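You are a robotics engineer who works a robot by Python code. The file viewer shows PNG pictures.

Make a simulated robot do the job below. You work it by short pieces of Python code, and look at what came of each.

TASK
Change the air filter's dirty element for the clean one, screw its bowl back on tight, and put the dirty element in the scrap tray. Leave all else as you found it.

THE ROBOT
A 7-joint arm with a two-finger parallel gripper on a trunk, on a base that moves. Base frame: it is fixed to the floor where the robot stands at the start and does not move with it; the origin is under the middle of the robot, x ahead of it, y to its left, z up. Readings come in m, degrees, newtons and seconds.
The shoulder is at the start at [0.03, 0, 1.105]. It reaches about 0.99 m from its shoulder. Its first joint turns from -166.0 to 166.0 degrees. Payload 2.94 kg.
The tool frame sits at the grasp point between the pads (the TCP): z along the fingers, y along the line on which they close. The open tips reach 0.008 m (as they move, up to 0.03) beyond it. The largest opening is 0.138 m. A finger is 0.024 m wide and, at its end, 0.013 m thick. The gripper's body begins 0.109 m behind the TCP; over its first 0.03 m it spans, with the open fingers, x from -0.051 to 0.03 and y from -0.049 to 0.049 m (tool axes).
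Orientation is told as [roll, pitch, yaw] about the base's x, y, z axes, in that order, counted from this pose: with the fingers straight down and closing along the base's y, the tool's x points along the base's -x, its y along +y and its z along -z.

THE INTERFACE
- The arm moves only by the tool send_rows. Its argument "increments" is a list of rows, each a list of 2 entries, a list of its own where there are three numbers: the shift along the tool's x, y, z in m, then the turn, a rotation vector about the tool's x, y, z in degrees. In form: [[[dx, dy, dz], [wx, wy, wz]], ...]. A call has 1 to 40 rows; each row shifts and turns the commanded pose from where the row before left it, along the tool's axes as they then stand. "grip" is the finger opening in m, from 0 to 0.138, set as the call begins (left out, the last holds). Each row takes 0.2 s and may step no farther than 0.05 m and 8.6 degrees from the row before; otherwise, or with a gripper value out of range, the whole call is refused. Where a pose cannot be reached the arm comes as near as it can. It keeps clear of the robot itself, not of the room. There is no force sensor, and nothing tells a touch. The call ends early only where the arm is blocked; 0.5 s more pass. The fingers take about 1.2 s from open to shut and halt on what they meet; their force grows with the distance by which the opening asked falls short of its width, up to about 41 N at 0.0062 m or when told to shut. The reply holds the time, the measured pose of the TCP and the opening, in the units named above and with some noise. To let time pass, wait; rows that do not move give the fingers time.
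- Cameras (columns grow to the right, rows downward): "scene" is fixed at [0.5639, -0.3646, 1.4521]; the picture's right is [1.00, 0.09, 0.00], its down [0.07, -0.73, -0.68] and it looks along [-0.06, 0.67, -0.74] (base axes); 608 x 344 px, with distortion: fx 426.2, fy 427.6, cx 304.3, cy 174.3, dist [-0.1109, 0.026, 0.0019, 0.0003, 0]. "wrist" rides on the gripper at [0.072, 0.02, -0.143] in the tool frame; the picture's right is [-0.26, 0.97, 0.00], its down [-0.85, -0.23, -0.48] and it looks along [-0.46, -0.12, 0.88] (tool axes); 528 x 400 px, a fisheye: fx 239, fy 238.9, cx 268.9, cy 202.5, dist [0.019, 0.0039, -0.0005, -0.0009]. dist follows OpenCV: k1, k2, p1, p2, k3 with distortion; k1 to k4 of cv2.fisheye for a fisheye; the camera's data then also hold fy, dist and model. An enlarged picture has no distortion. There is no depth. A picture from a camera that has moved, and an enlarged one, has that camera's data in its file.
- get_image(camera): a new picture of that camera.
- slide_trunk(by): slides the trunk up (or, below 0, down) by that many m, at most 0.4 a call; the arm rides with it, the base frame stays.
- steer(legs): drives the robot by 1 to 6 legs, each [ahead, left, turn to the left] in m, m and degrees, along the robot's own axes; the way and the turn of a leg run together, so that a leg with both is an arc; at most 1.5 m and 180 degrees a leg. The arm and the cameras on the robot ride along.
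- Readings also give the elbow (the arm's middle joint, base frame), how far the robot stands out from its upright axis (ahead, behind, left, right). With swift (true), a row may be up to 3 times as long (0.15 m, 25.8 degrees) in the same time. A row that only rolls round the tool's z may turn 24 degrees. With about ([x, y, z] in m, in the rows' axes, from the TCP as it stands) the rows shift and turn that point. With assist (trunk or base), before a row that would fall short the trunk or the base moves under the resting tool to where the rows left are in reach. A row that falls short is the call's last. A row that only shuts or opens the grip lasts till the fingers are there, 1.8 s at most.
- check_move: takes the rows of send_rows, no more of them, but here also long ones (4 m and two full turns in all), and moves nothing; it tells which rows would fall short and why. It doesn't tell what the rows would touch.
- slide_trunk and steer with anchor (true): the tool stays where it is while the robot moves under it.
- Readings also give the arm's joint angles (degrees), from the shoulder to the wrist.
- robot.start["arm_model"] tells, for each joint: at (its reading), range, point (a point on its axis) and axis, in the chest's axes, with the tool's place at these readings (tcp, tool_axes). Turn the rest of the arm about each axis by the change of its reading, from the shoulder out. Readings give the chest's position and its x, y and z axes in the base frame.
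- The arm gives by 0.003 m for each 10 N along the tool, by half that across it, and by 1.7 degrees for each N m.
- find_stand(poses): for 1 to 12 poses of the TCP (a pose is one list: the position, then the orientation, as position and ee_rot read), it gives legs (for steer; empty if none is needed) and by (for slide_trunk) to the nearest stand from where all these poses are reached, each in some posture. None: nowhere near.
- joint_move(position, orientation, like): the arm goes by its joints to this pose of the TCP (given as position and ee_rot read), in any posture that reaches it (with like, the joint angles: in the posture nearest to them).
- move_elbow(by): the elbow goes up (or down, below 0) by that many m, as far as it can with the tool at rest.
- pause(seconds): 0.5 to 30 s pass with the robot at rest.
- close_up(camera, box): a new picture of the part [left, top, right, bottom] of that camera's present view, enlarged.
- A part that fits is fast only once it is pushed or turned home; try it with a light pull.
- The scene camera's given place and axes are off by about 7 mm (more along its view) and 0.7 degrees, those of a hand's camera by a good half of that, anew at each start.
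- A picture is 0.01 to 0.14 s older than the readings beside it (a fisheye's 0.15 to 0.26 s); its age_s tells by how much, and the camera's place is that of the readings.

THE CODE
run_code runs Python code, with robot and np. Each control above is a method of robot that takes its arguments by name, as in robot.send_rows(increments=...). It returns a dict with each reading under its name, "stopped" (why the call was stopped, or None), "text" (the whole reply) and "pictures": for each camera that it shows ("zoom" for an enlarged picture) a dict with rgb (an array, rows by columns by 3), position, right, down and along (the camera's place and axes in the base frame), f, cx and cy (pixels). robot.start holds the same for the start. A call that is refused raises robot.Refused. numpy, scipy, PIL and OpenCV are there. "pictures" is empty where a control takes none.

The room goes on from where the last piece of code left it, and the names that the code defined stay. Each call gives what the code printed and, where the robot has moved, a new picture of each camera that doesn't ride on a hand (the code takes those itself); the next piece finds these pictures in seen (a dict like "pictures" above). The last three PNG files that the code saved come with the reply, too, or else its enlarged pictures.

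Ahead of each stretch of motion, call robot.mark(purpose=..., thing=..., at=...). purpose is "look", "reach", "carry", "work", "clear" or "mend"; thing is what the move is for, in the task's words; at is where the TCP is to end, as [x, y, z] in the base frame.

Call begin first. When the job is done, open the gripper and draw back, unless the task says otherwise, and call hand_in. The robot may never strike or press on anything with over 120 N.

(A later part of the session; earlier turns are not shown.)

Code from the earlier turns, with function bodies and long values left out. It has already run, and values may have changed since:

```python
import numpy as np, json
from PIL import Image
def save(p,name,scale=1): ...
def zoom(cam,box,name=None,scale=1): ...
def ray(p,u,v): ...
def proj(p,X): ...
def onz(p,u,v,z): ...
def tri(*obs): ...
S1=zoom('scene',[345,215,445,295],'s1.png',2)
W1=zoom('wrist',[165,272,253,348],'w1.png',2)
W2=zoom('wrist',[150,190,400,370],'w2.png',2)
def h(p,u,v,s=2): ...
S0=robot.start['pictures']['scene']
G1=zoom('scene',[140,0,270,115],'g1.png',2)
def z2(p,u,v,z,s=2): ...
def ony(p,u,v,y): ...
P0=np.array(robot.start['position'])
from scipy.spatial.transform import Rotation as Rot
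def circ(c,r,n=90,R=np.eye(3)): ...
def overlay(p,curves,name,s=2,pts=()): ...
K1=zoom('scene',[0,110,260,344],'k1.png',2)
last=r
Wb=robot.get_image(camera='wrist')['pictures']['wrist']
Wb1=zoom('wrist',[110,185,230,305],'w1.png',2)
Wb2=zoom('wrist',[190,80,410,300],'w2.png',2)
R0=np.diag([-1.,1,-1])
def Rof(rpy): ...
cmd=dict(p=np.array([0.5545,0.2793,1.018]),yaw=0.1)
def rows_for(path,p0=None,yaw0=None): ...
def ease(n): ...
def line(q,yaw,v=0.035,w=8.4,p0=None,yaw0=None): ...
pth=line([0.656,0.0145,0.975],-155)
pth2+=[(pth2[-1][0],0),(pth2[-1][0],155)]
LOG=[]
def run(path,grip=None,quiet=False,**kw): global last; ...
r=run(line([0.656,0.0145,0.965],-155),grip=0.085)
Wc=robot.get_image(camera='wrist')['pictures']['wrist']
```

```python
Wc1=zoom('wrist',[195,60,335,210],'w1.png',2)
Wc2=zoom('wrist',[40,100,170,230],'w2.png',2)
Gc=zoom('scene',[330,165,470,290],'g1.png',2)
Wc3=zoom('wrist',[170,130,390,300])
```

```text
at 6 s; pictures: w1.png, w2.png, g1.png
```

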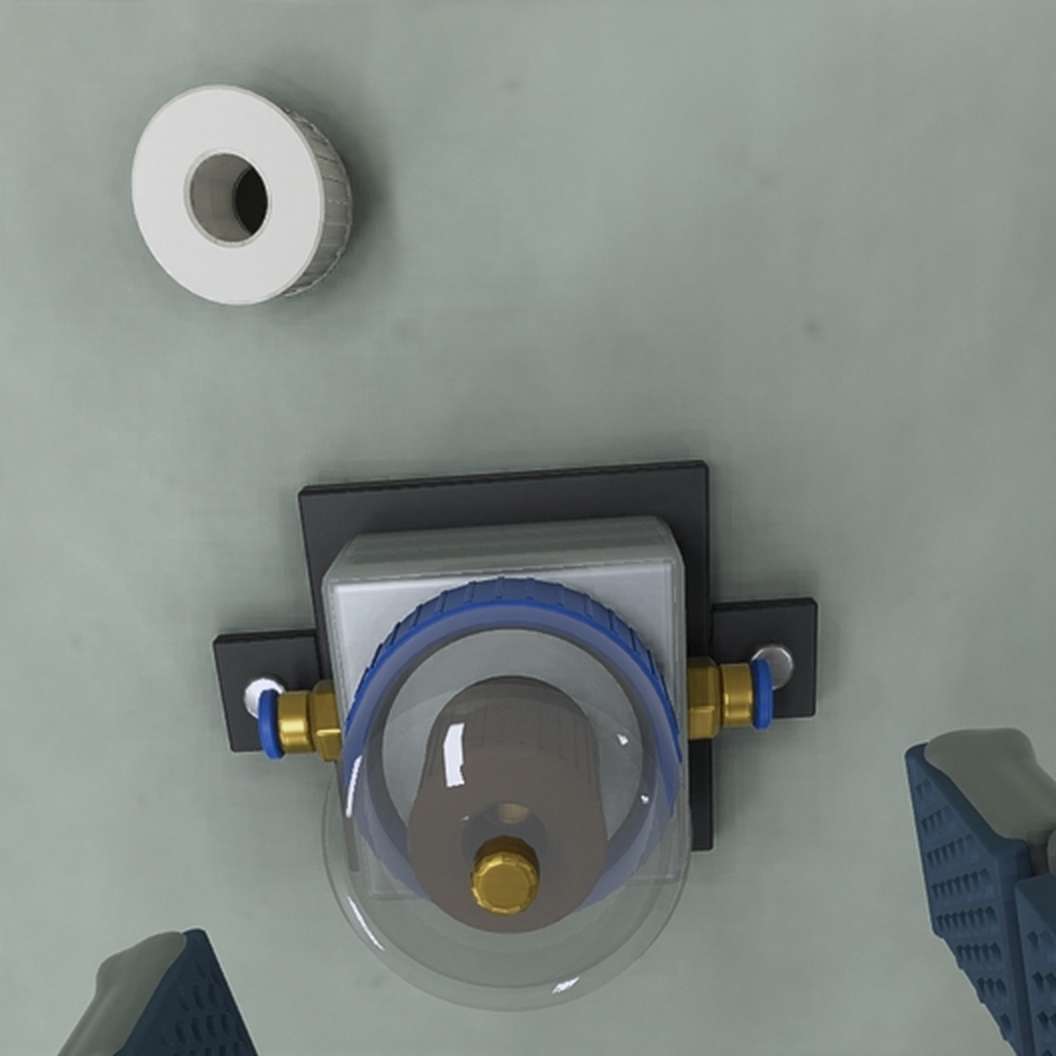

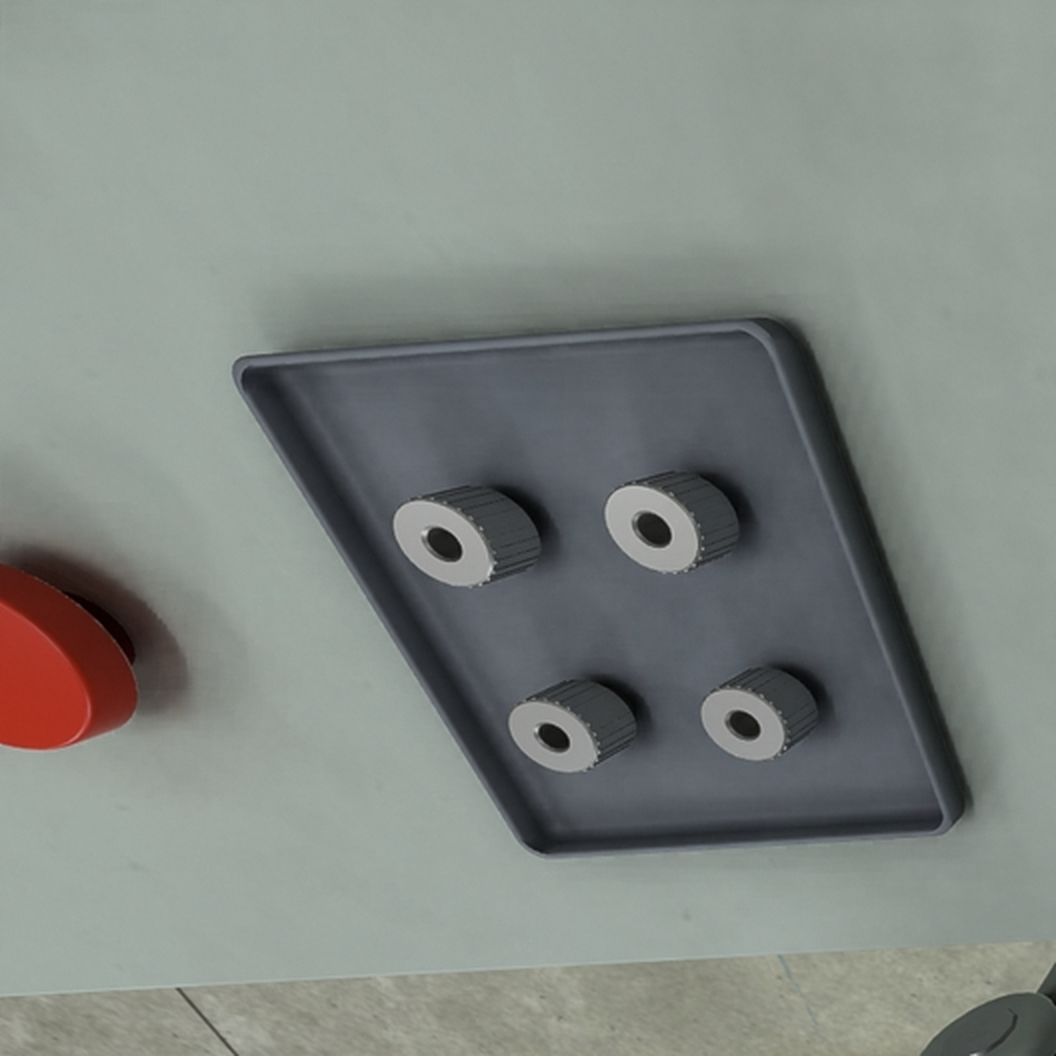

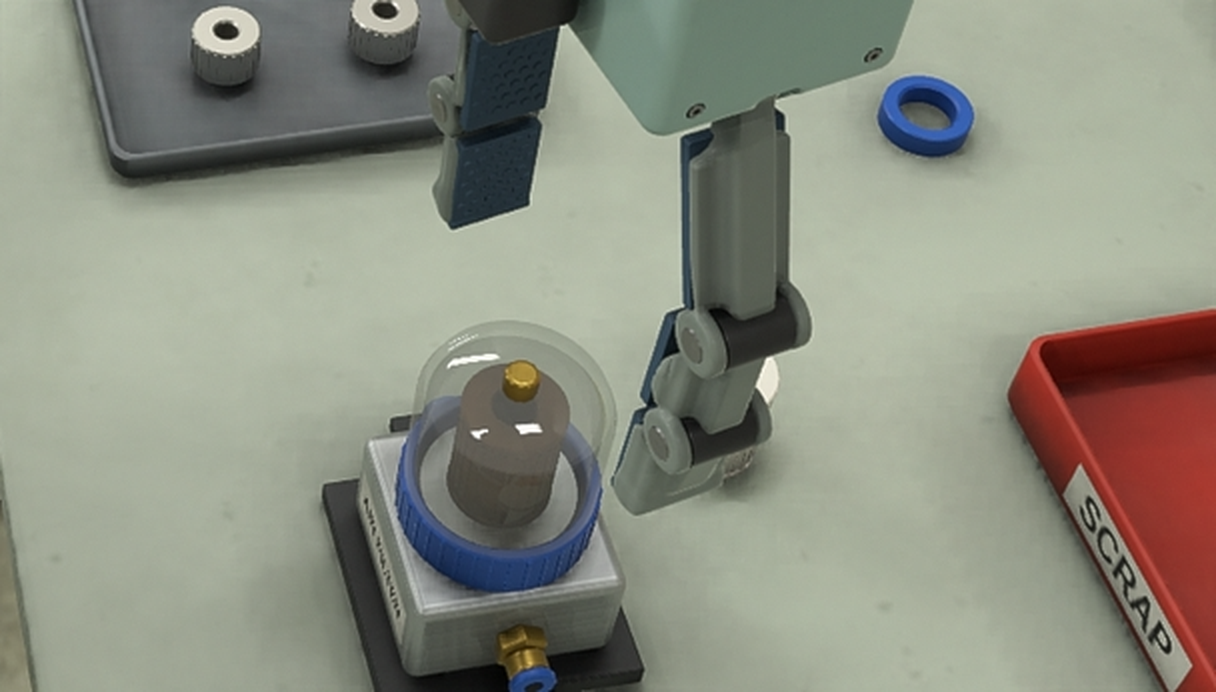

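```python
from scipy.optimize import least_squares
# nominal wrist mount in tool frame, from start
def camR(p): return np.stack([p['right'],p['down'],p['along']],1)
def ortho(R):
    U,_,Vt=np.linalg.svd(R); return U@Vt
Rm=ortho(R0.T@camR(W1)); tm=np.array([0.072,0.02,-0.143])
print(Rm, R0.T@(W1['position']-P0))
def toolpose(p):
    R=ortho(camR(p))@Rm.T; return np.array(p['position'])-R@tm,R
for p in (W1,Wb1,Wc1):
    t,R=toolpose(p); print(t,Rot.from_matrix(R@R0.T).as_euler('xyz',degrees=True))
OBS=[] # (view,pic,name,u,v)
def add(view,p,s=2,**k):
    for n,(u,v) in k.items(): OBS.append((view,p,n,(u+.5)/s-.5,(v+.5)/s-.5))
add('S',S1,brass=(520,159),clean=(846,153),dirty=(511,209),pA=(211,330),pB=(708,616))
add('S',Gc,n3=(226,31),n4=(384,10),ring=(926,108))
add('S',K1,n1=(981,123),n2=(1058,114))
add('A',W1,brass=(301,817),dirty=(329,732),clean=(809,625),pA=(503,153),pC=(713,372),pD=(210,277))
add('A',W2,n1=(612,342),n2=(656,412),n3=(517,383),n4=(564,449),ring=(592,620))
add('B',Wb1,brass=(224,626),clean=(759,590),pA=(483,153),pD=(246,285))
add('B',Wb2,n1=(386,324),n2=(461,468),n3=(239,406),n4=(322,539),ring=(390,882))
add('C',Wc1,brass=(504,881),clean=(228,197),pC=(300,492),pB=(707,466),pD=(711,849),dirty=(507,838))
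add('C',Wc2,n2=(444,543),n4=(652,528),n1=(553,736),n3=(743,724))
# finger tip corners: (view of cam, pic, view of hand, set, sx, sy, u, v)
FO=[('B',Wb1,'B',0,1,-1,655,216),('B',Wb1,'B',0,-1,-1,753,398),('B',Wb2,'B',0,1,1,774,423),('B',Wb2,'B',0,-1,1,781,556),
    ('S',G1,'A',0,1,1,680,335),('S',G1,'A',0,-1,1,750,335),
    ('C',Wc1,'C',1,1,1,906,750),('C',Wc1,'C',1,-1,1,931,932),('C',Wc1,'C',1,1,-1,203,931),
    ('S',Gc,'C',1,1,-1,529,206),('S',Gc,'C',1,-1,-1,452,228)]
VIEWS={'A':toolpose(W1),'B':toolpose(Wb1),'C':toolpose(Wc1)}
def BA():
    global CAL,PTS,VP
    names=sorted({o[2] for o in OBS}); vs=sorted(VIEWS); nf=1+max(f[3] for f in FO)
    X0=[tri(*[(o[1],o[3],o[4]) for o in OBS if o[2]==n])[0] for n in names]
    def unpack(x):
        w=x[:6];s=x[6:12];k=12
        V={}
        for v in vs:
            d=x[k:k+6];k+=6;t,R=VIEWS[v];V[v]=(t+d[:3],Rot.from_rotvec(d[3:]).as_matrix()@R)
        F=x[k:k+3*nf].reshape(-1,3);k+=3*nf
        P=dict(zip(names,x[k:].reshape(-1,3)))
        return w,s,V,F,P
    def cam(v,w,s,V):
        if v=='S': return np.array(S0['position'])+s[:3],Rot.from_rotvec(s[3:]).as_matrix()@ortho(camR(S0))
        t,R=V[v]; return t+R@(tm+w[:3]),R@Rot.from_rotvec(w[3:]).as_matrix()@Rm
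    def pr(p,c,X):
        q=c[1].T@(X-c[0]); return np.array([q[0]/q[2]*p['f']+p['cx'],q[1]/q[2]*p['f']+p['cy']])
    def res(x):
        w,s,V,F,P=unpack(x); r=[]
        C={v:cam(v,w,s,V) for v in vs+['S']}
        for v,p,n,u,vv in OBS: r+=list((pr(p,C[v],P[n])-[u,vv])/0.8)
        for v,p,hv,k,sx,sy,u,vv in FO:
            t,R=V[hv]; r+=list((pr(p,C[v],t+R@(F[k]*[sx,sy,1]))-[u/2-.25,vv/2-.25])/1.5)
        r+=list(w[:3]/0.003)+list(w[3:]/0.005)+list(s[:3]/0.006)+list(s[3:]/0.009)
        for i in range(len(vs)): d=x[12+6*i:18+6*i]; r+=list(d[:3]/0.0008)+list(d[3:]/0.002)
        return np.array(r)
    x0=np.r_[np.zeros(12+6*len(vs)),np.tile([0.012,0.05,0.01],nf),np.ravel(X0)]
    sol=least_squares(res,x0,x_scale=0.001,loss='soft_l1')
    w,s,V,F,P=unpack(sol.x); CAL=(w,s); PTS=P; VP=V
    rr=res(sol.x)
    print('wrist',w[:3],np.degrees(w[3:]),'scene',s[:3],np.degrees(s[3:]));print('F',F)
    for n in P: print(n,P[n])
    for i,v in enumerate(vs): print(v,V[v][0],sol.x[12+6*i:15+6*i],np.degrees(sol.x[15+6*i:18+6*i]))
    print('rms',np.sqrt(np.mean(rr**2)),'big',[(OBS[i//2][0],OBS[i//2][2],round(rr[i],1)) for i in range(2*len(OBS)) if abs(rr[i])>2], rr[2*len(OBS):2*len(OBS)+2*len(FO)].round(1))
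BA()
```

```text
[[-0.2624 -0.8484 -0.4598]
 [ 0.965  -0.2309 -0.1245]
 [-0.0006 -0.4764  0.8792]] [ 0.0754  0.018  -0.143 ]
[0.3423 0.2769 1.0186] [0. 0. 0.]
[0.5524 0.2778 1.0175] [0.0992 0.0644 0.2529]
[0.6574 0.0136 0.966 ] [   0.0559   -0.0912 -154.8313]
wrist [ 0.0008 -0.0023 -0.001 ] [-0.2174  0.216  -0.1458] scene [ 0.0014  0.0045 -0.0049] [ 0.6676  0.927  -0.521 ]
F [[ 0.012   0.0691 -0.0017]
 [ 0.0118  0.0429  0.0161]]
brass [0.6494 0.0202 0.92  ]
clean [0.7263 0.0793 0.8465]
dirty [0.6498 0.0202 0.9044]
n1 [0.5486 0.2878 0.833 ]
n2 [0.6067 0.3023 0.8328]
n3 [0.5631 0.2297 0.8329]
n4 [0.6213 0.2443 0.8328]
pA [0.6016 0.05   0.8136]
pB [ 0.6969 -0.0086  0.8147]
pC [0.6782 0.0682 0.8147]
pD [ 0.6201 -0.0275  0.8143]
ring [0.818  0.2231 0.8163]
A [0.3427 0.2772 1.0183] [ 0.0004  0.0003 -0.0003] [ 0.0346 -0.0127 -0.0133]
B [0.5523 0.278  1.0182] [-0.0001  0.0002  0.0007] [-0.0601  0.0224 -0.013 ]
C [0.6571 0.0127 0.9658] [-0.0003 -0.0008 -0.0002] [-0.0099 -0.0249  0.2453]
rms 0.5056238909300027 big [] [-0.1 -0.4 -0.2 -0.5 -0.2  0.4  0.2  0.3 -0.4 -0.7 -0.1 -0.  -0.8  0.6
  0.6 -0.1 -0.1 -0.5 -0.4 -0.6 -0.2  0.2]
at 6 s; pictures: none, as the robot has not moved
```

```python
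def fix(p,view=None,pose=None):
    w,s=CAL; q=dict(p)
    if view=='S':
        c=np.array(S0['position'])+s[:3]; R=Rot.from_rotvec(s[3:]).as_matrix()@ortho(camR(S0))
    else:
        t,R=pose if pose is not None else (VP[view] if view else toolpose(p))
        c=t+R@(tm+w[:3]); R=R@Rot.from_rotvec(w[3:]).as_matrix()@Rm
    q['position']=c;q['right'],q['down'],q['along']=R.T
    return q
AX=np.array([0.6497,0.0202])
def at(z,c=None): return np.r_[AX if c is None else c[:2],z]
cv=[circ(at(0.870),0.030),circ(at(0.853),0.030),circ(at(0.9045),0.0155,40),circ(at(0.861),0.0155,40),circ(at(0.906),0.028),circ(PTS['clean'],0.0155,40),circ(at(0.805,PTS['clean']),0.0155,40)]
overlay(fix(S1,'S'),cv,'a.png');overlay(fix(W1,'A'),cv,'b.png');overlay(fix(Wc1,'C'),cv,'c.png')
```

```text
at 6 s; pictures: a.png, b.png, c.png
```

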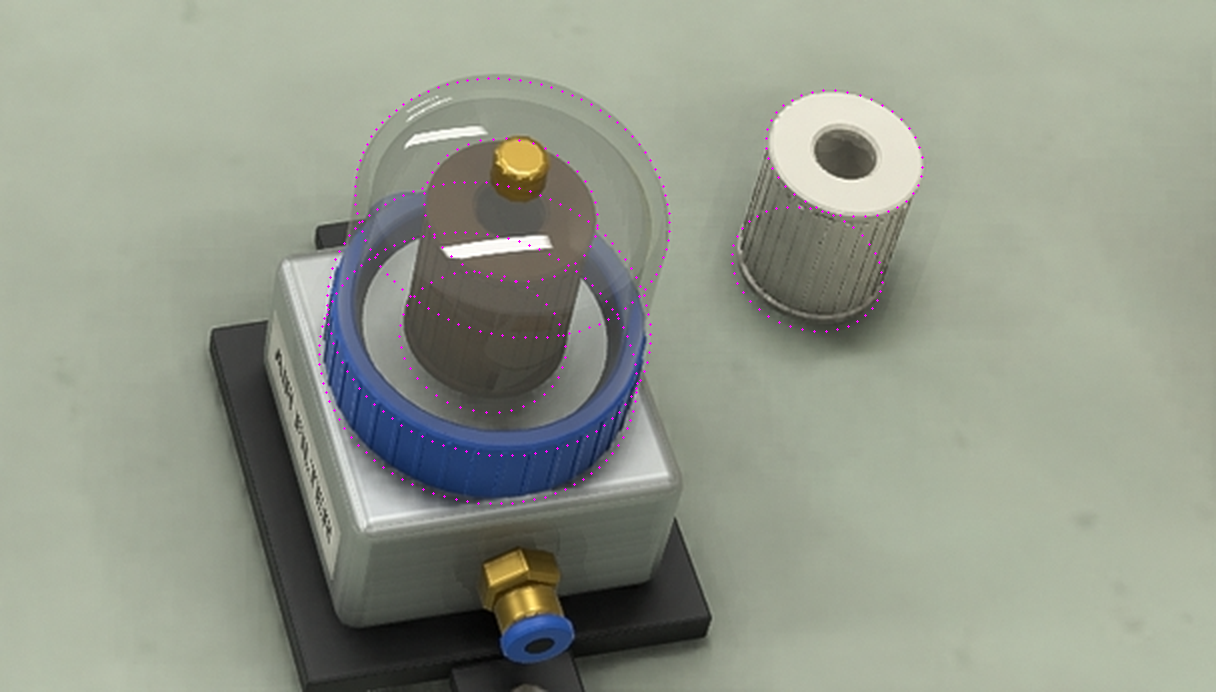

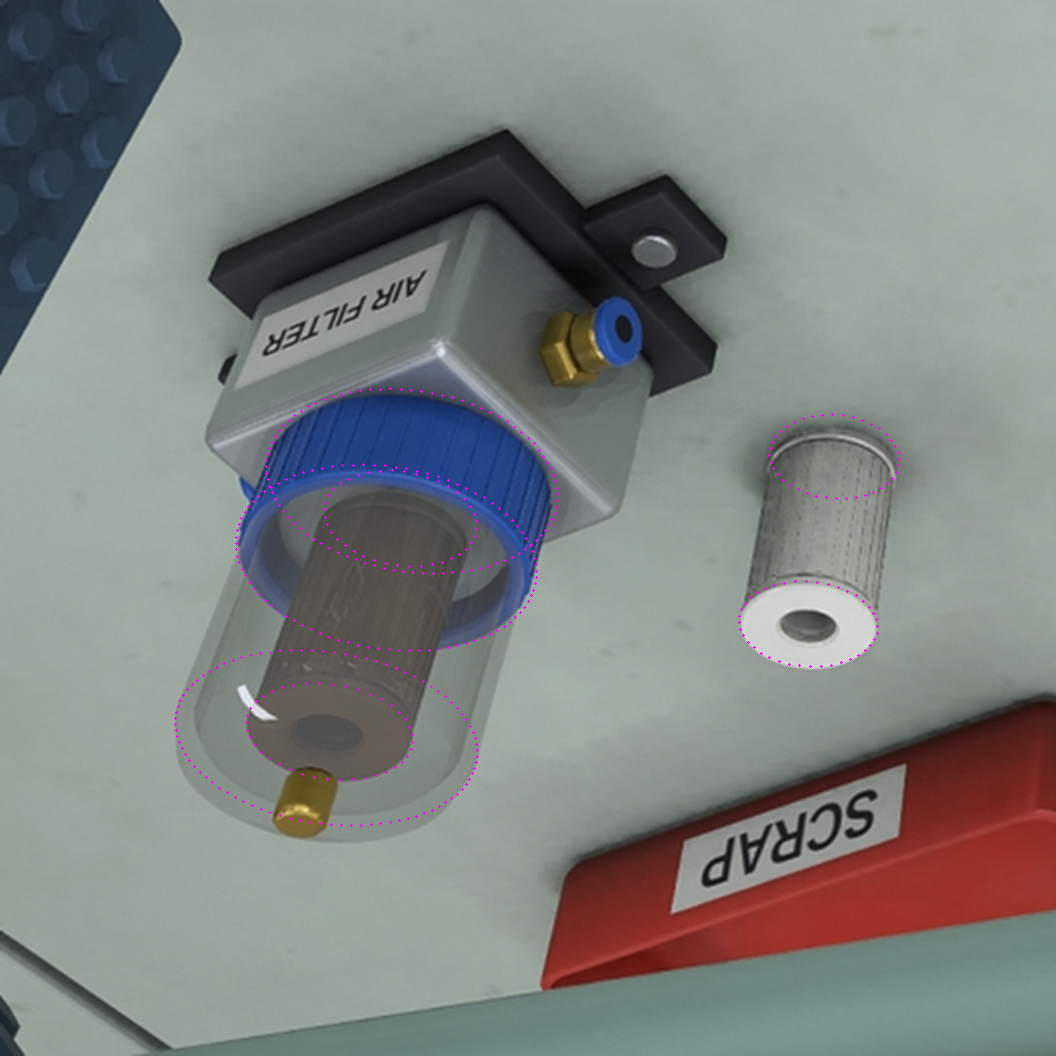

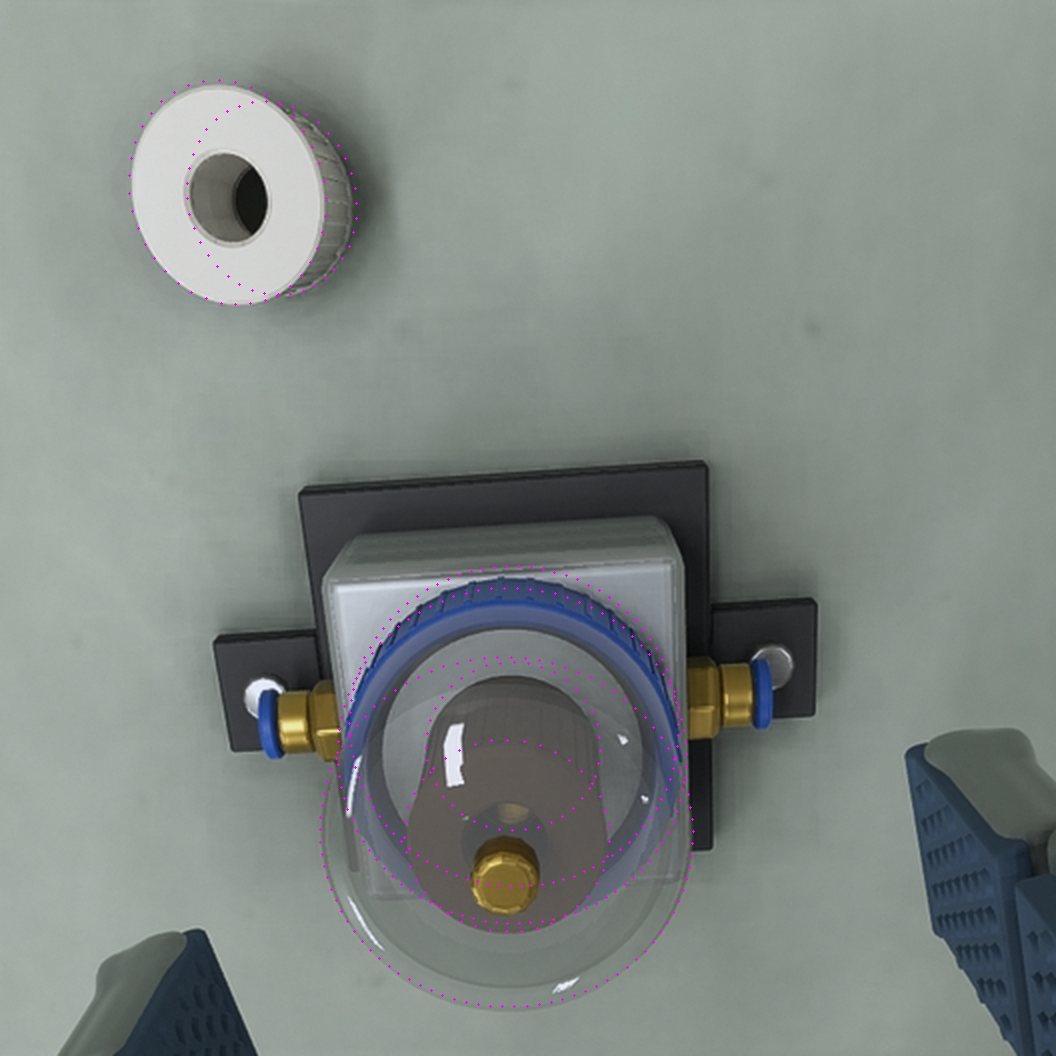

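```python
robot.mark(purpose='reach',thing="air filter's bowl",at=[0.6487,0.0218,0.881])
pth=line([0.6487,0.0218,0.881],-160,v=0.022)
# do the sideways part early
p0=cmd['p'].copy()
pth=[(np.r_[p0[:2]+(np.array([0.6487,0.0218])-p0[:2])*min(1,2.2*(p0[2]-p[2])/0.084),p[2]],y) for p,y in pth]
r=run(pth)
def cpose(): return (cmd['p']+OFF,Rof([0,0,cmd['yaw']+0.2]))
OFF=np.array([0.0010,-0.0016,0.0008])
Wd=zoom('wrist',[170,110,390,310])
Gd=zoom('scene',[330,195,450,300])
cv=[circ(at(0.870),0.029),circ(at(0.9045),0.015,40),circ(at(0.906),0.028)]
overlay(fix(Wd,pose=cpose()),cv,'a.png',pts=[at(0.92)])
save(Gd,'b.png',2)
print(toolpose(Wd)[0])
```

```text
t 7.9 stopped None cmd [0.6487 0.0218 0.881 ] -160.0 meas [0.6487, 0.0208, 0.8846] [0.2, 0.1, -160.1] w 0.0858 q [-19.6, 25.0, -19.5, 120.6, 13.6, 36.3, 151.0] chest [0.2105, 0.001, 1.1055]
[0.6496 0.0209 0.8831]
at 8 s; pictures: scene, a.png, b.png
```

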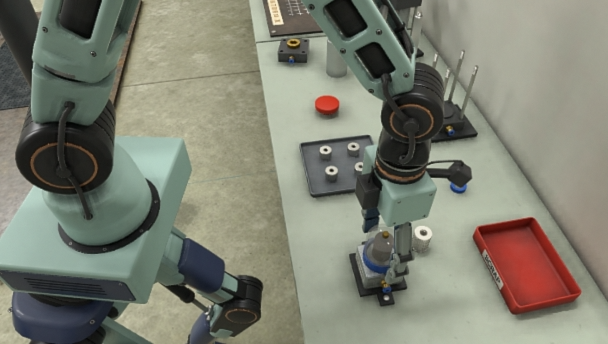

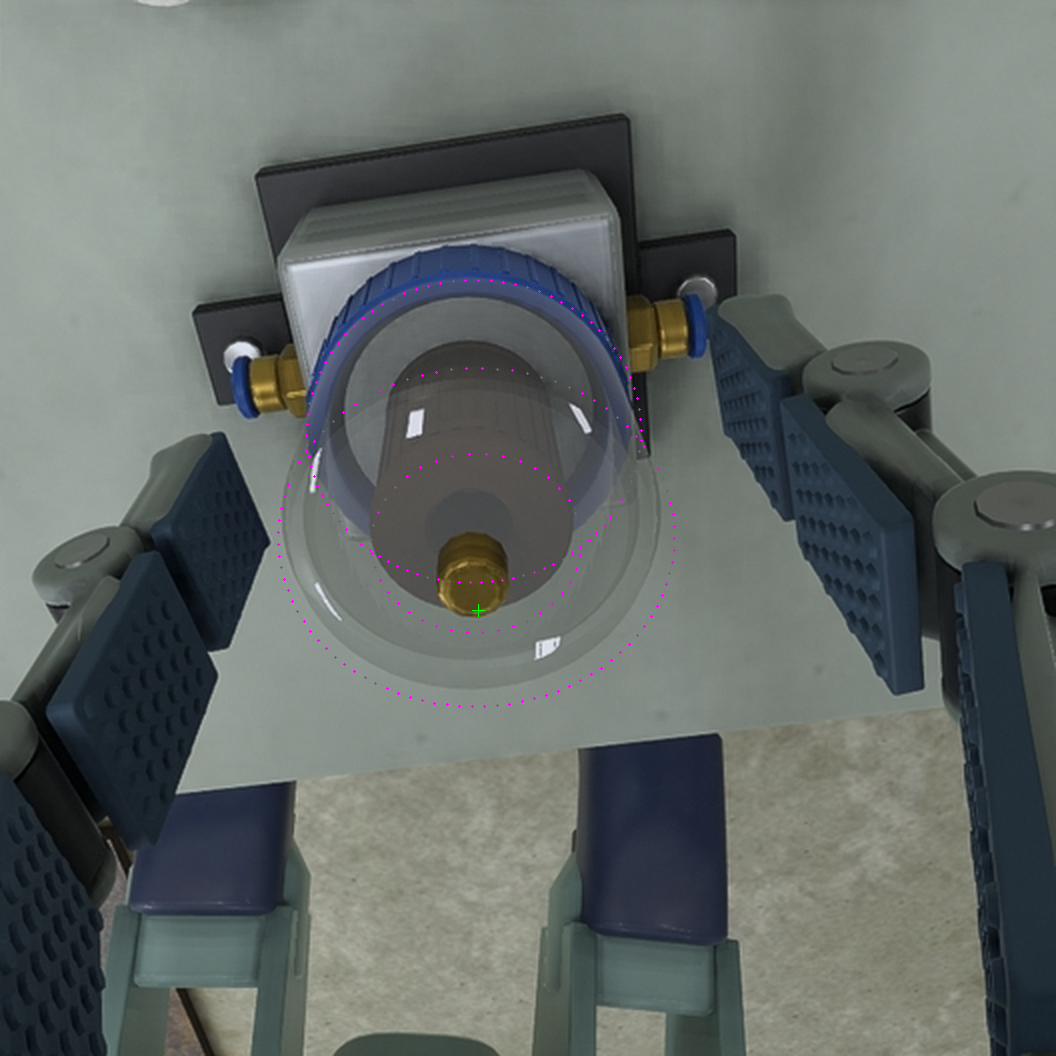

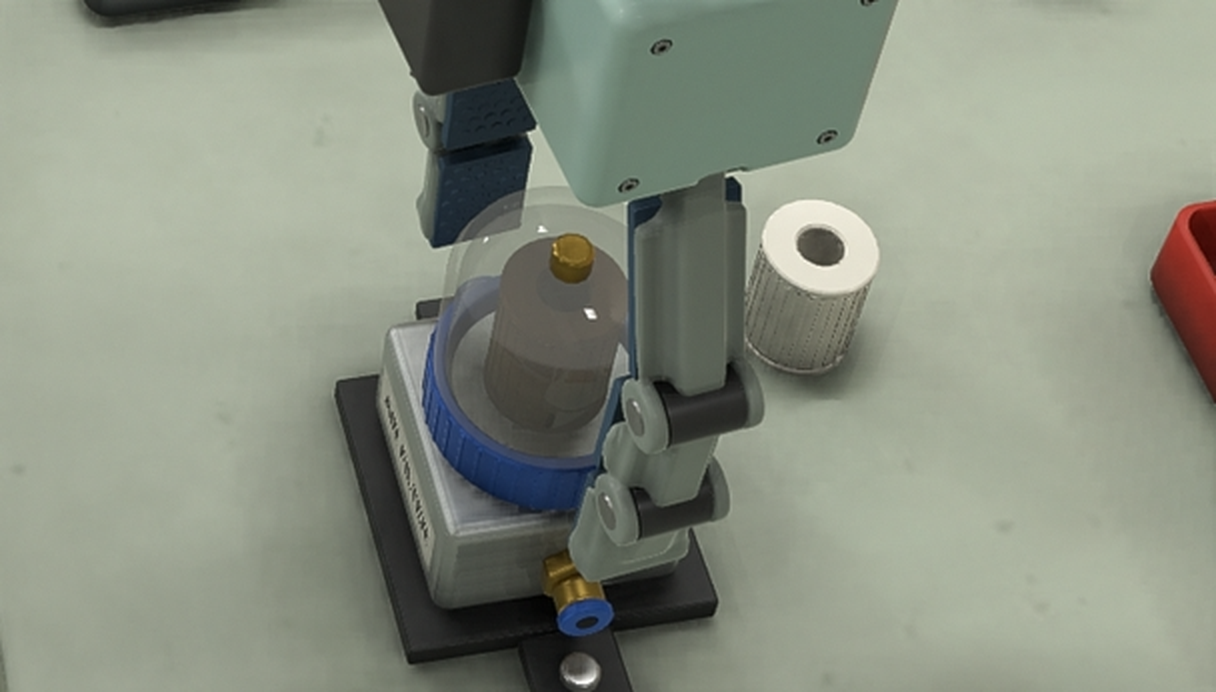

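```python
Wd=zoom('wrist',[170,110,390,310])
print(toolpose(Wd)[0],Wd['age_s'])
overlay(fix(Wd,pose=cpose()),cv,'a.png',pts=[at(0.92)])
```

```text
[0.6496 0.0209 0.8831] 0.202
at 8 s; pictures: a.png
```

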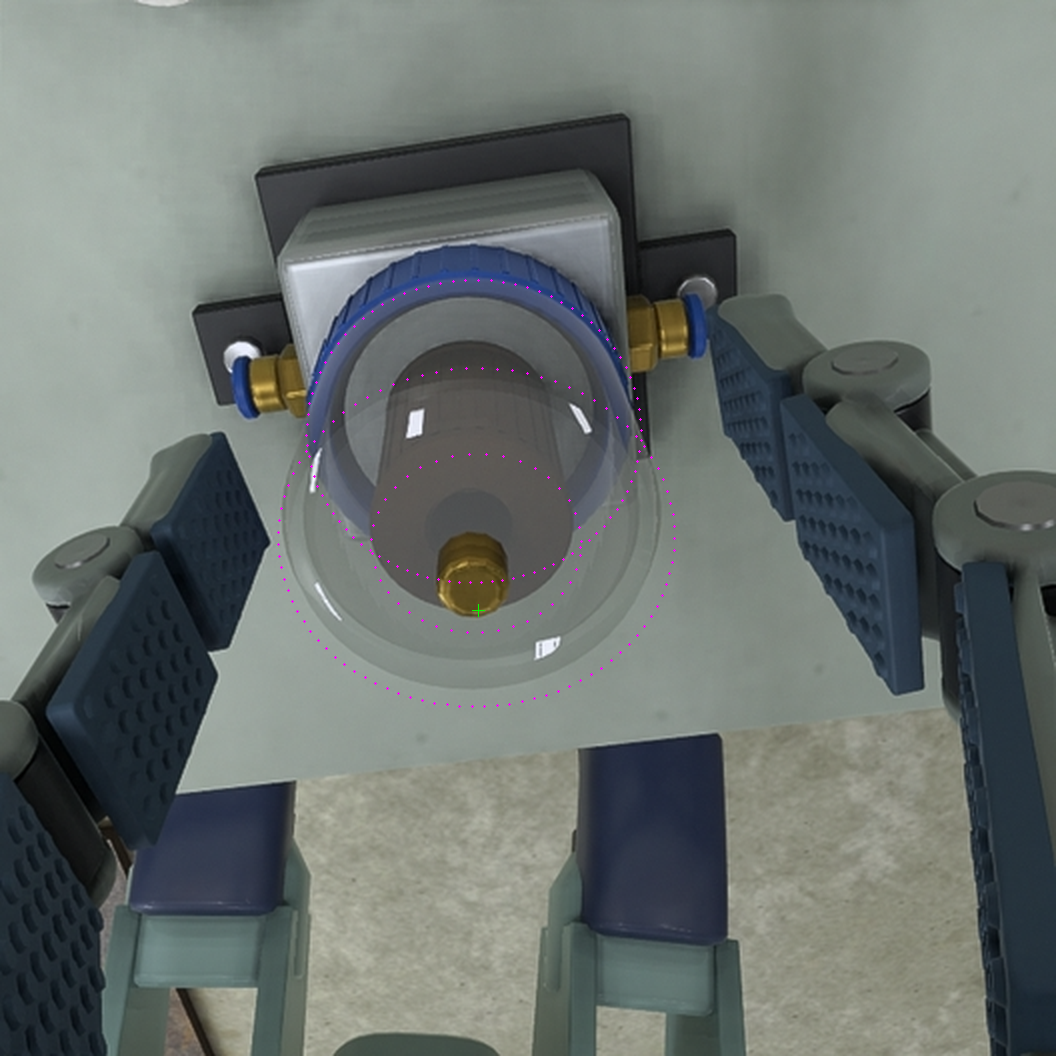

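```python
Wd0=Wd
r=robot.pause(seconds=0.5);print(r['position'],r['ee_rot'])
Wd=zoom('wrist',[170,110,390,310])
print(toolpose(Wd)[0],Wd['age_s'])
overlay(fix(Wd,pose=cpose()),cv,'a.png',pts=[at(0.92)])
Gd=zoom('scene',[330,195,450,300],'b.png',2)
```

```text
[0.6487, 0.0208, 0.885] [0.2, 0.2, -160.0]
[0.6505 0.0222 0.8851] 0.178
at 8 s; pictures: scene, a.png, b.png
```

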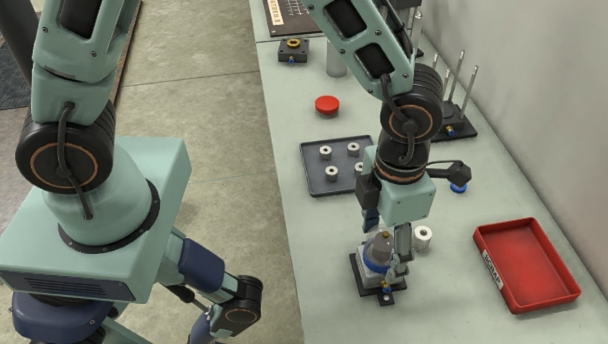

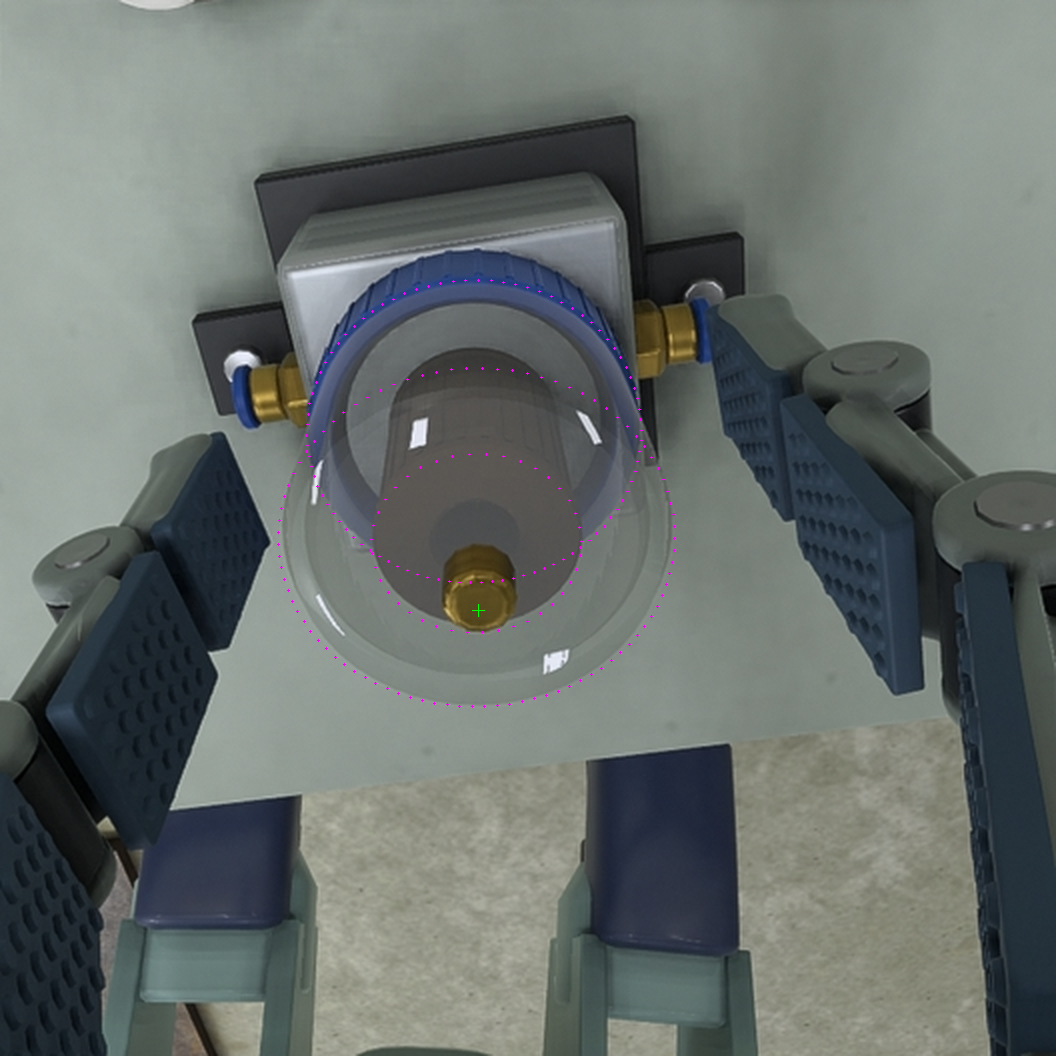

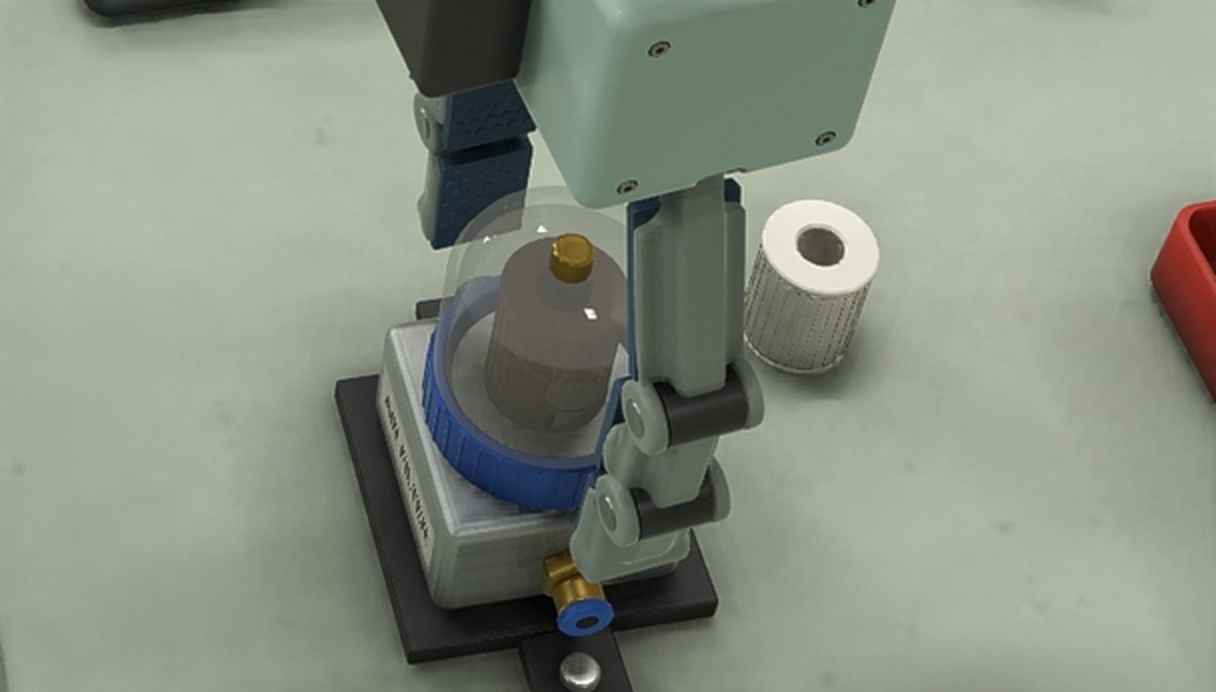

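```python
add('D',Wd,brass=(479,601),pC=(256,182),pB=(633,121),dirty=(476,538))
FO+=[('D',Wd,'D',1,1,1,708,312),('D',Wd,'D',1,1,-1,222,434),('D',Wd,'D',1,-1,-1,270,543),
     ('S',Gd,'D',1,-1,-1,434,247)]
VIEWS['D']=(np.array([0.6493,0.0211,0.8845]),Rof([0.15,0.1,-160.0]))
BA()
```

```text
wrist [ 0.0009 -0.0023 -0.001 ] [-0.1995  0.1755 -0.1712] scene [ 0.0014  0.0057 -0.0049] [ 0.6431  0.8789 -0.4913]
F [[ 0.012   0.0691 -0.0018]
 [ 0.0118  0.043   0.0158]]
brass [0.6495 0.0206 0.9207]
clean [0.7263 0.0797 0.8473]
dirty [0.6498 0.0207 0.9052]
n1 [0.5486 0.2879 0.8336]
n2 [0.6067 0.3023 0.8334]
n3 [0.5633 0.2299 0.8335]
n4 [0.6214 0.2445 0.8335]
pA [0.6018 0.0503 0.8144]
pB [ 0.697  -0.0081  0.8155]
pC [0.6783 0.0685 0.8154]
pD [ 0.6202 -0.027   0.8152]
ring [0.8178 0.2234 0.8172]
A [0.3429 0.2772 1.0183] [ 0.0006  0.0003 -0.0003] [ 0.0326 -0.0186 -0.0028]
B [0.5523 0.2781 1.0183] [-0.0001  0.0003  0.0008] [-0.0602  0.0189 -0.0078]
C [0.6571 0.0132 0.9661] [-0.0003 -0.0003  0.0001] [-0.0217 -0.0614  0.2415]
D [0.6491 0.0207 0.8842] [-0.0002 -0.0004 -0.0003] [0.023  0.0291 0.0072]
rms 0.4994576169944206 big [] [-0.1 -0.4 -0.1 -0.6 -0.1  0.5  0.2  0.4 -0.4 -0.7 -0.  -0.  -0.4  0.9
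  0.9  0.1 -0.4 -0.2 -0.6 -0.6 -0.3  0.2 -1.  -0.3  0.2 -0.4 -0.3 -0.2
  0.7  0.2]
at 8 s; pictures: none, as the robot has not moved
```

```python
AX=np.array([0.6496,0.0206])
robot.mark(purpose='reach',thing="air filter's bowl",at=[0.649,0.021,0.884])
r=run([(cmd['p'],cmd['yaw'])],grip=0.0)
We=zoom('wrist',[170,110,390,310],'a.png',2)
Ge=zoom('scene',[350,215,430,295])
if 0.05<r['width']<0.062:
    robot.mark(purpose='work',thing="air filter's bowl",at=[0.649,0.021,0.886])
    r=run(line(cmd['p']+[0.0003,0,0.0015],20))
    print(r['text'])
    Wf=zoom('wrist',[170,110,390,310],'b.png',2)
    Gf=zoom('scene',[350,215,430,295])
    Image.fromarray(np.vstack([Ge['rgb'],Gf['rgb']])).resize((1216,1384),Image.LANCZOS).save('c.png')
```

```text
t 9.4 stopped None cmd [0.6487 0.0218 0.881 ] -160.0 meas [0.6487, 0.0208, 0.8851] [0.1, 0.2, -160.0] w 0.0576 q [-19.6, 24.9, -19.5, 120.6, 13.6, 36.3, 150.9] chest [0.2105, 0.0009, 1.1055]
t 14.5 stopped None cmd [0.649  0.0218 0.8825] 20.0 meas [0.649, 0.021, 0.8847] [0.1, -0.2, 20.3] w 0.0576 q [17.1, 25.3, 23.1, 120.4, -16.0, 36.9, -3.2] chest [0.2098, 0.0009, 1.103]
t: 14.5
position: [0.649, 0.021, 0.8847]
ee_rot: [0.1, -0.2, 20.3]
width: 0.0576
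joint angles: [17.1, 25.3, 23.1, 120.4, -16.0, 36.9, -3.2]
elbow: [0.4165, -0.0397, 1.4163]
joints allow a turn about the tool's z of: [240.0, -210.0]
trunk travel left (down, up): [-0.325, 0.129]
robot x, y, heading: [0.2115, 0.0005, 0.1]
stands out: [0.492, 0.283, 0.283, 0.283]
chest position: [0.2098, 0.0009, 1.103]
chest axes: [[1.0, 0.0033, 0.0002], [-0.0033, 1.0, 0.0001], [-0.0002, -0.0001, 1.0]]
at 15 s; pictures: scene, a.png, b.png, c.png
```

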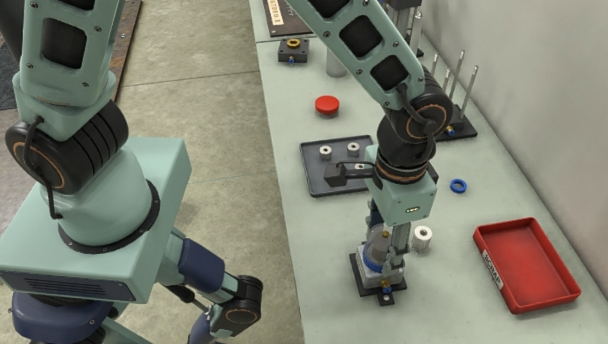

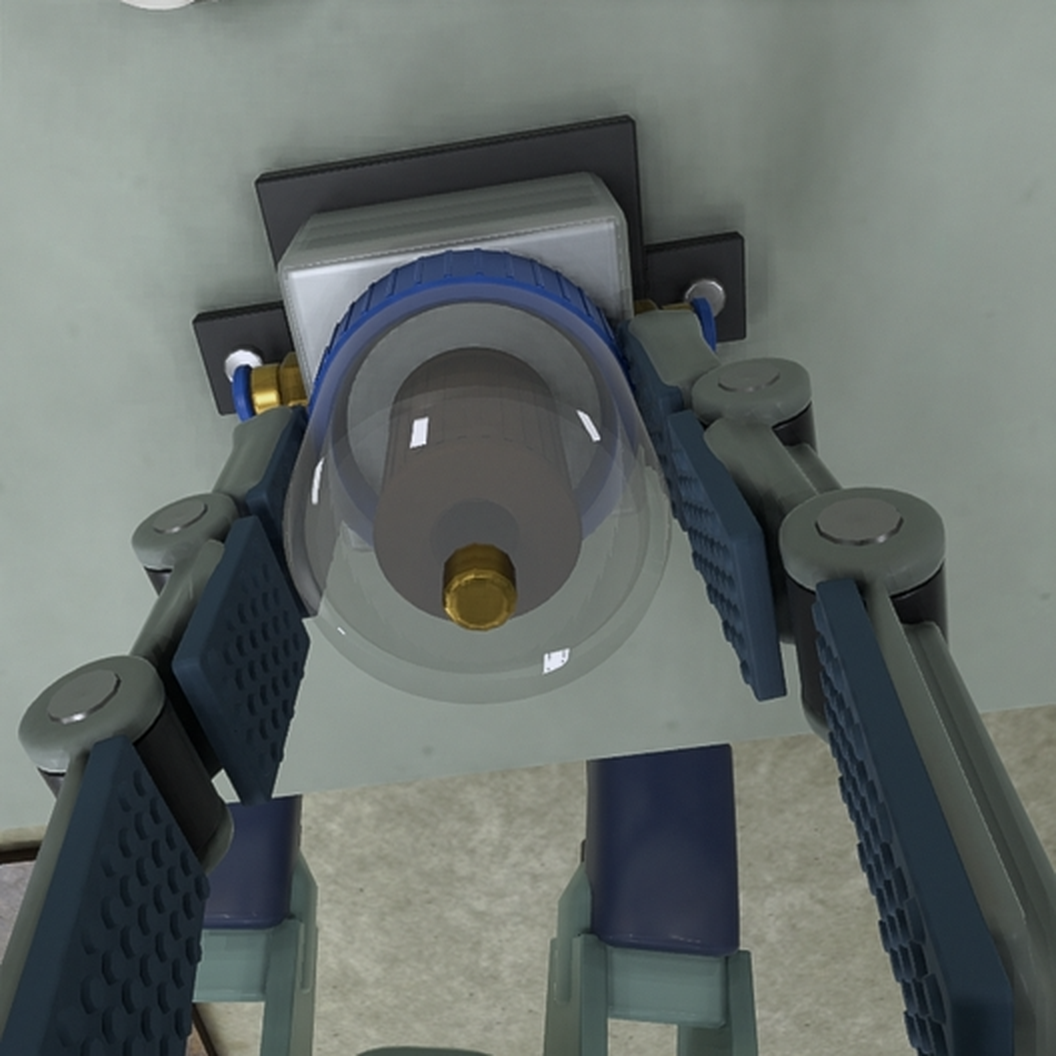

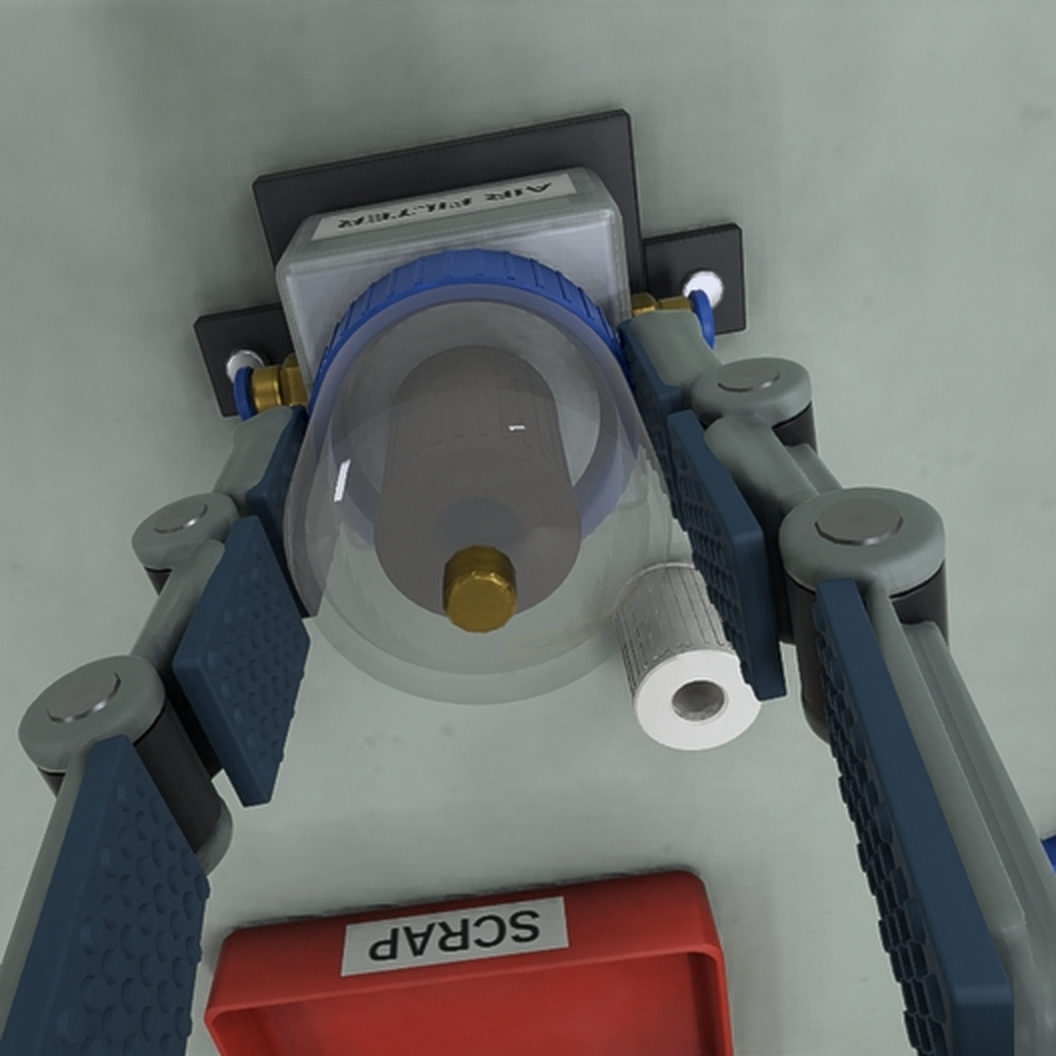

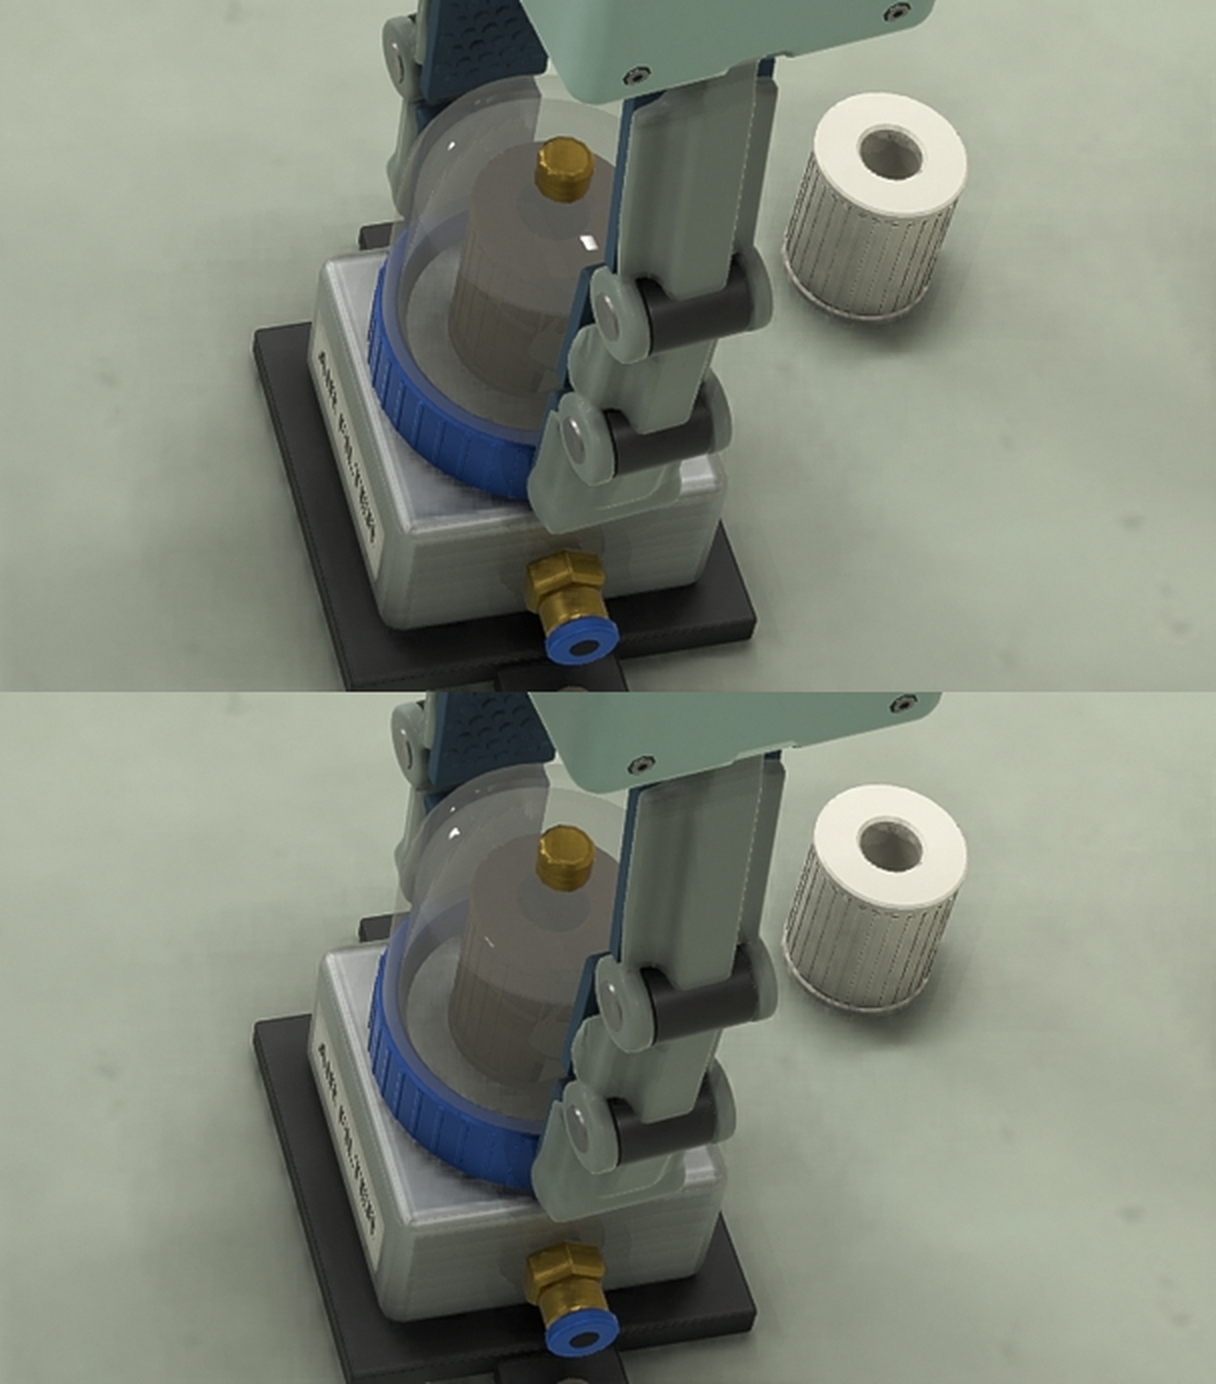

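```python
def brass(p,guess=None):
    im=p['rgb'].astype(float)
    if guess is None: guess=(282,85)
    x0,y0=int(guess[0]-30),max(0,int(guess[1]-45)); sub=im[y0:y0+80,x0:x0+60]
    s=(sub[...,0]-sub[...,2])/(sub[...,0]+sub[...,2]+10)
    m=np.clip((s-0.25)/0.15,0,1)
    yy,xx=np.mgrid[:m.shape[0],:m.shape[1]]
    return np.array([(m*xx).sum()/m.sum()+x0,(m*yy).sum()/m.sum()+y0]),m.sum()
Gef=fix(Ge,'S')
J=(proj(Gef,at(0.919))-proj(Gef,at(0.918)))[0]; print('px per mm',J)
b0=brass(Ge)[0]
def rise(G):
    b,n=brass(G); d=b-b0; return round(float(d[1]/J[1]),2),d.round(2),round(n)
print(brass(Ge),rise(Gf))
robot.mark(purpose='work',thing="air filter's bowl",at=[0.649,0.021,0.888])
r=run(line(cmd['p']+[0,0,0.0025],212))
print(r['text'])
Wg=zoom('wrist',[170,110,390,310],'b.png',2)
Gg=zoom('scene',[350,215,430,295],'c.png',2)
print(rise(Gg))
```

```text
px per mm [ 0.3537 -1.6458]
(array([281.9089,  84.3035]), np.float64(703.5588395948319)) (1.01, array([ 0.36, -1.66]), 700)
t 19.9 stopped None cmd [0.649  0.0218 0.885 ] 212.0 meas [0.6493, 0.0215, 0.8865] [0.2, 0.0, -147.5] w 0.0573 q [49.7, 44.3, 66.5, 120.4, -53.4, 52.9, -164.2] chest [0.2097, -0.0006, 1.1054]
t: 19.9
position: [0.6493, 0.0215, 0.8865]
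ee_rot: [0.2, 0.0, -147.5]
width: 0.0573
joint angles: [49.7, 44.3, 66.5, 120.4, -53.4, 52.9, -164.2]
elbow: [0.4325, -0.1766, 1.3546]
joints allow a turn about the tool's z of: [360.0, -20.0]
trunk travel left (down, up): [-0.325, 0.129]
robot x, y, heading: [0.2115, 0.0005, 0.1]
stands out: [0.531, 0.283, 0.283, 0.283]
chest position: [0.2097, -0.0006, 1.1054]
chest axes: [[1.0, 0.0033, 0.0], [-0.0033, 1.0, 0.0001], [0.0, -0.0001, 1.0]]
(2.19, array([ 0.68, -3.61]), 690)
at 20 s; pictures: scene, b.png, c.png
```

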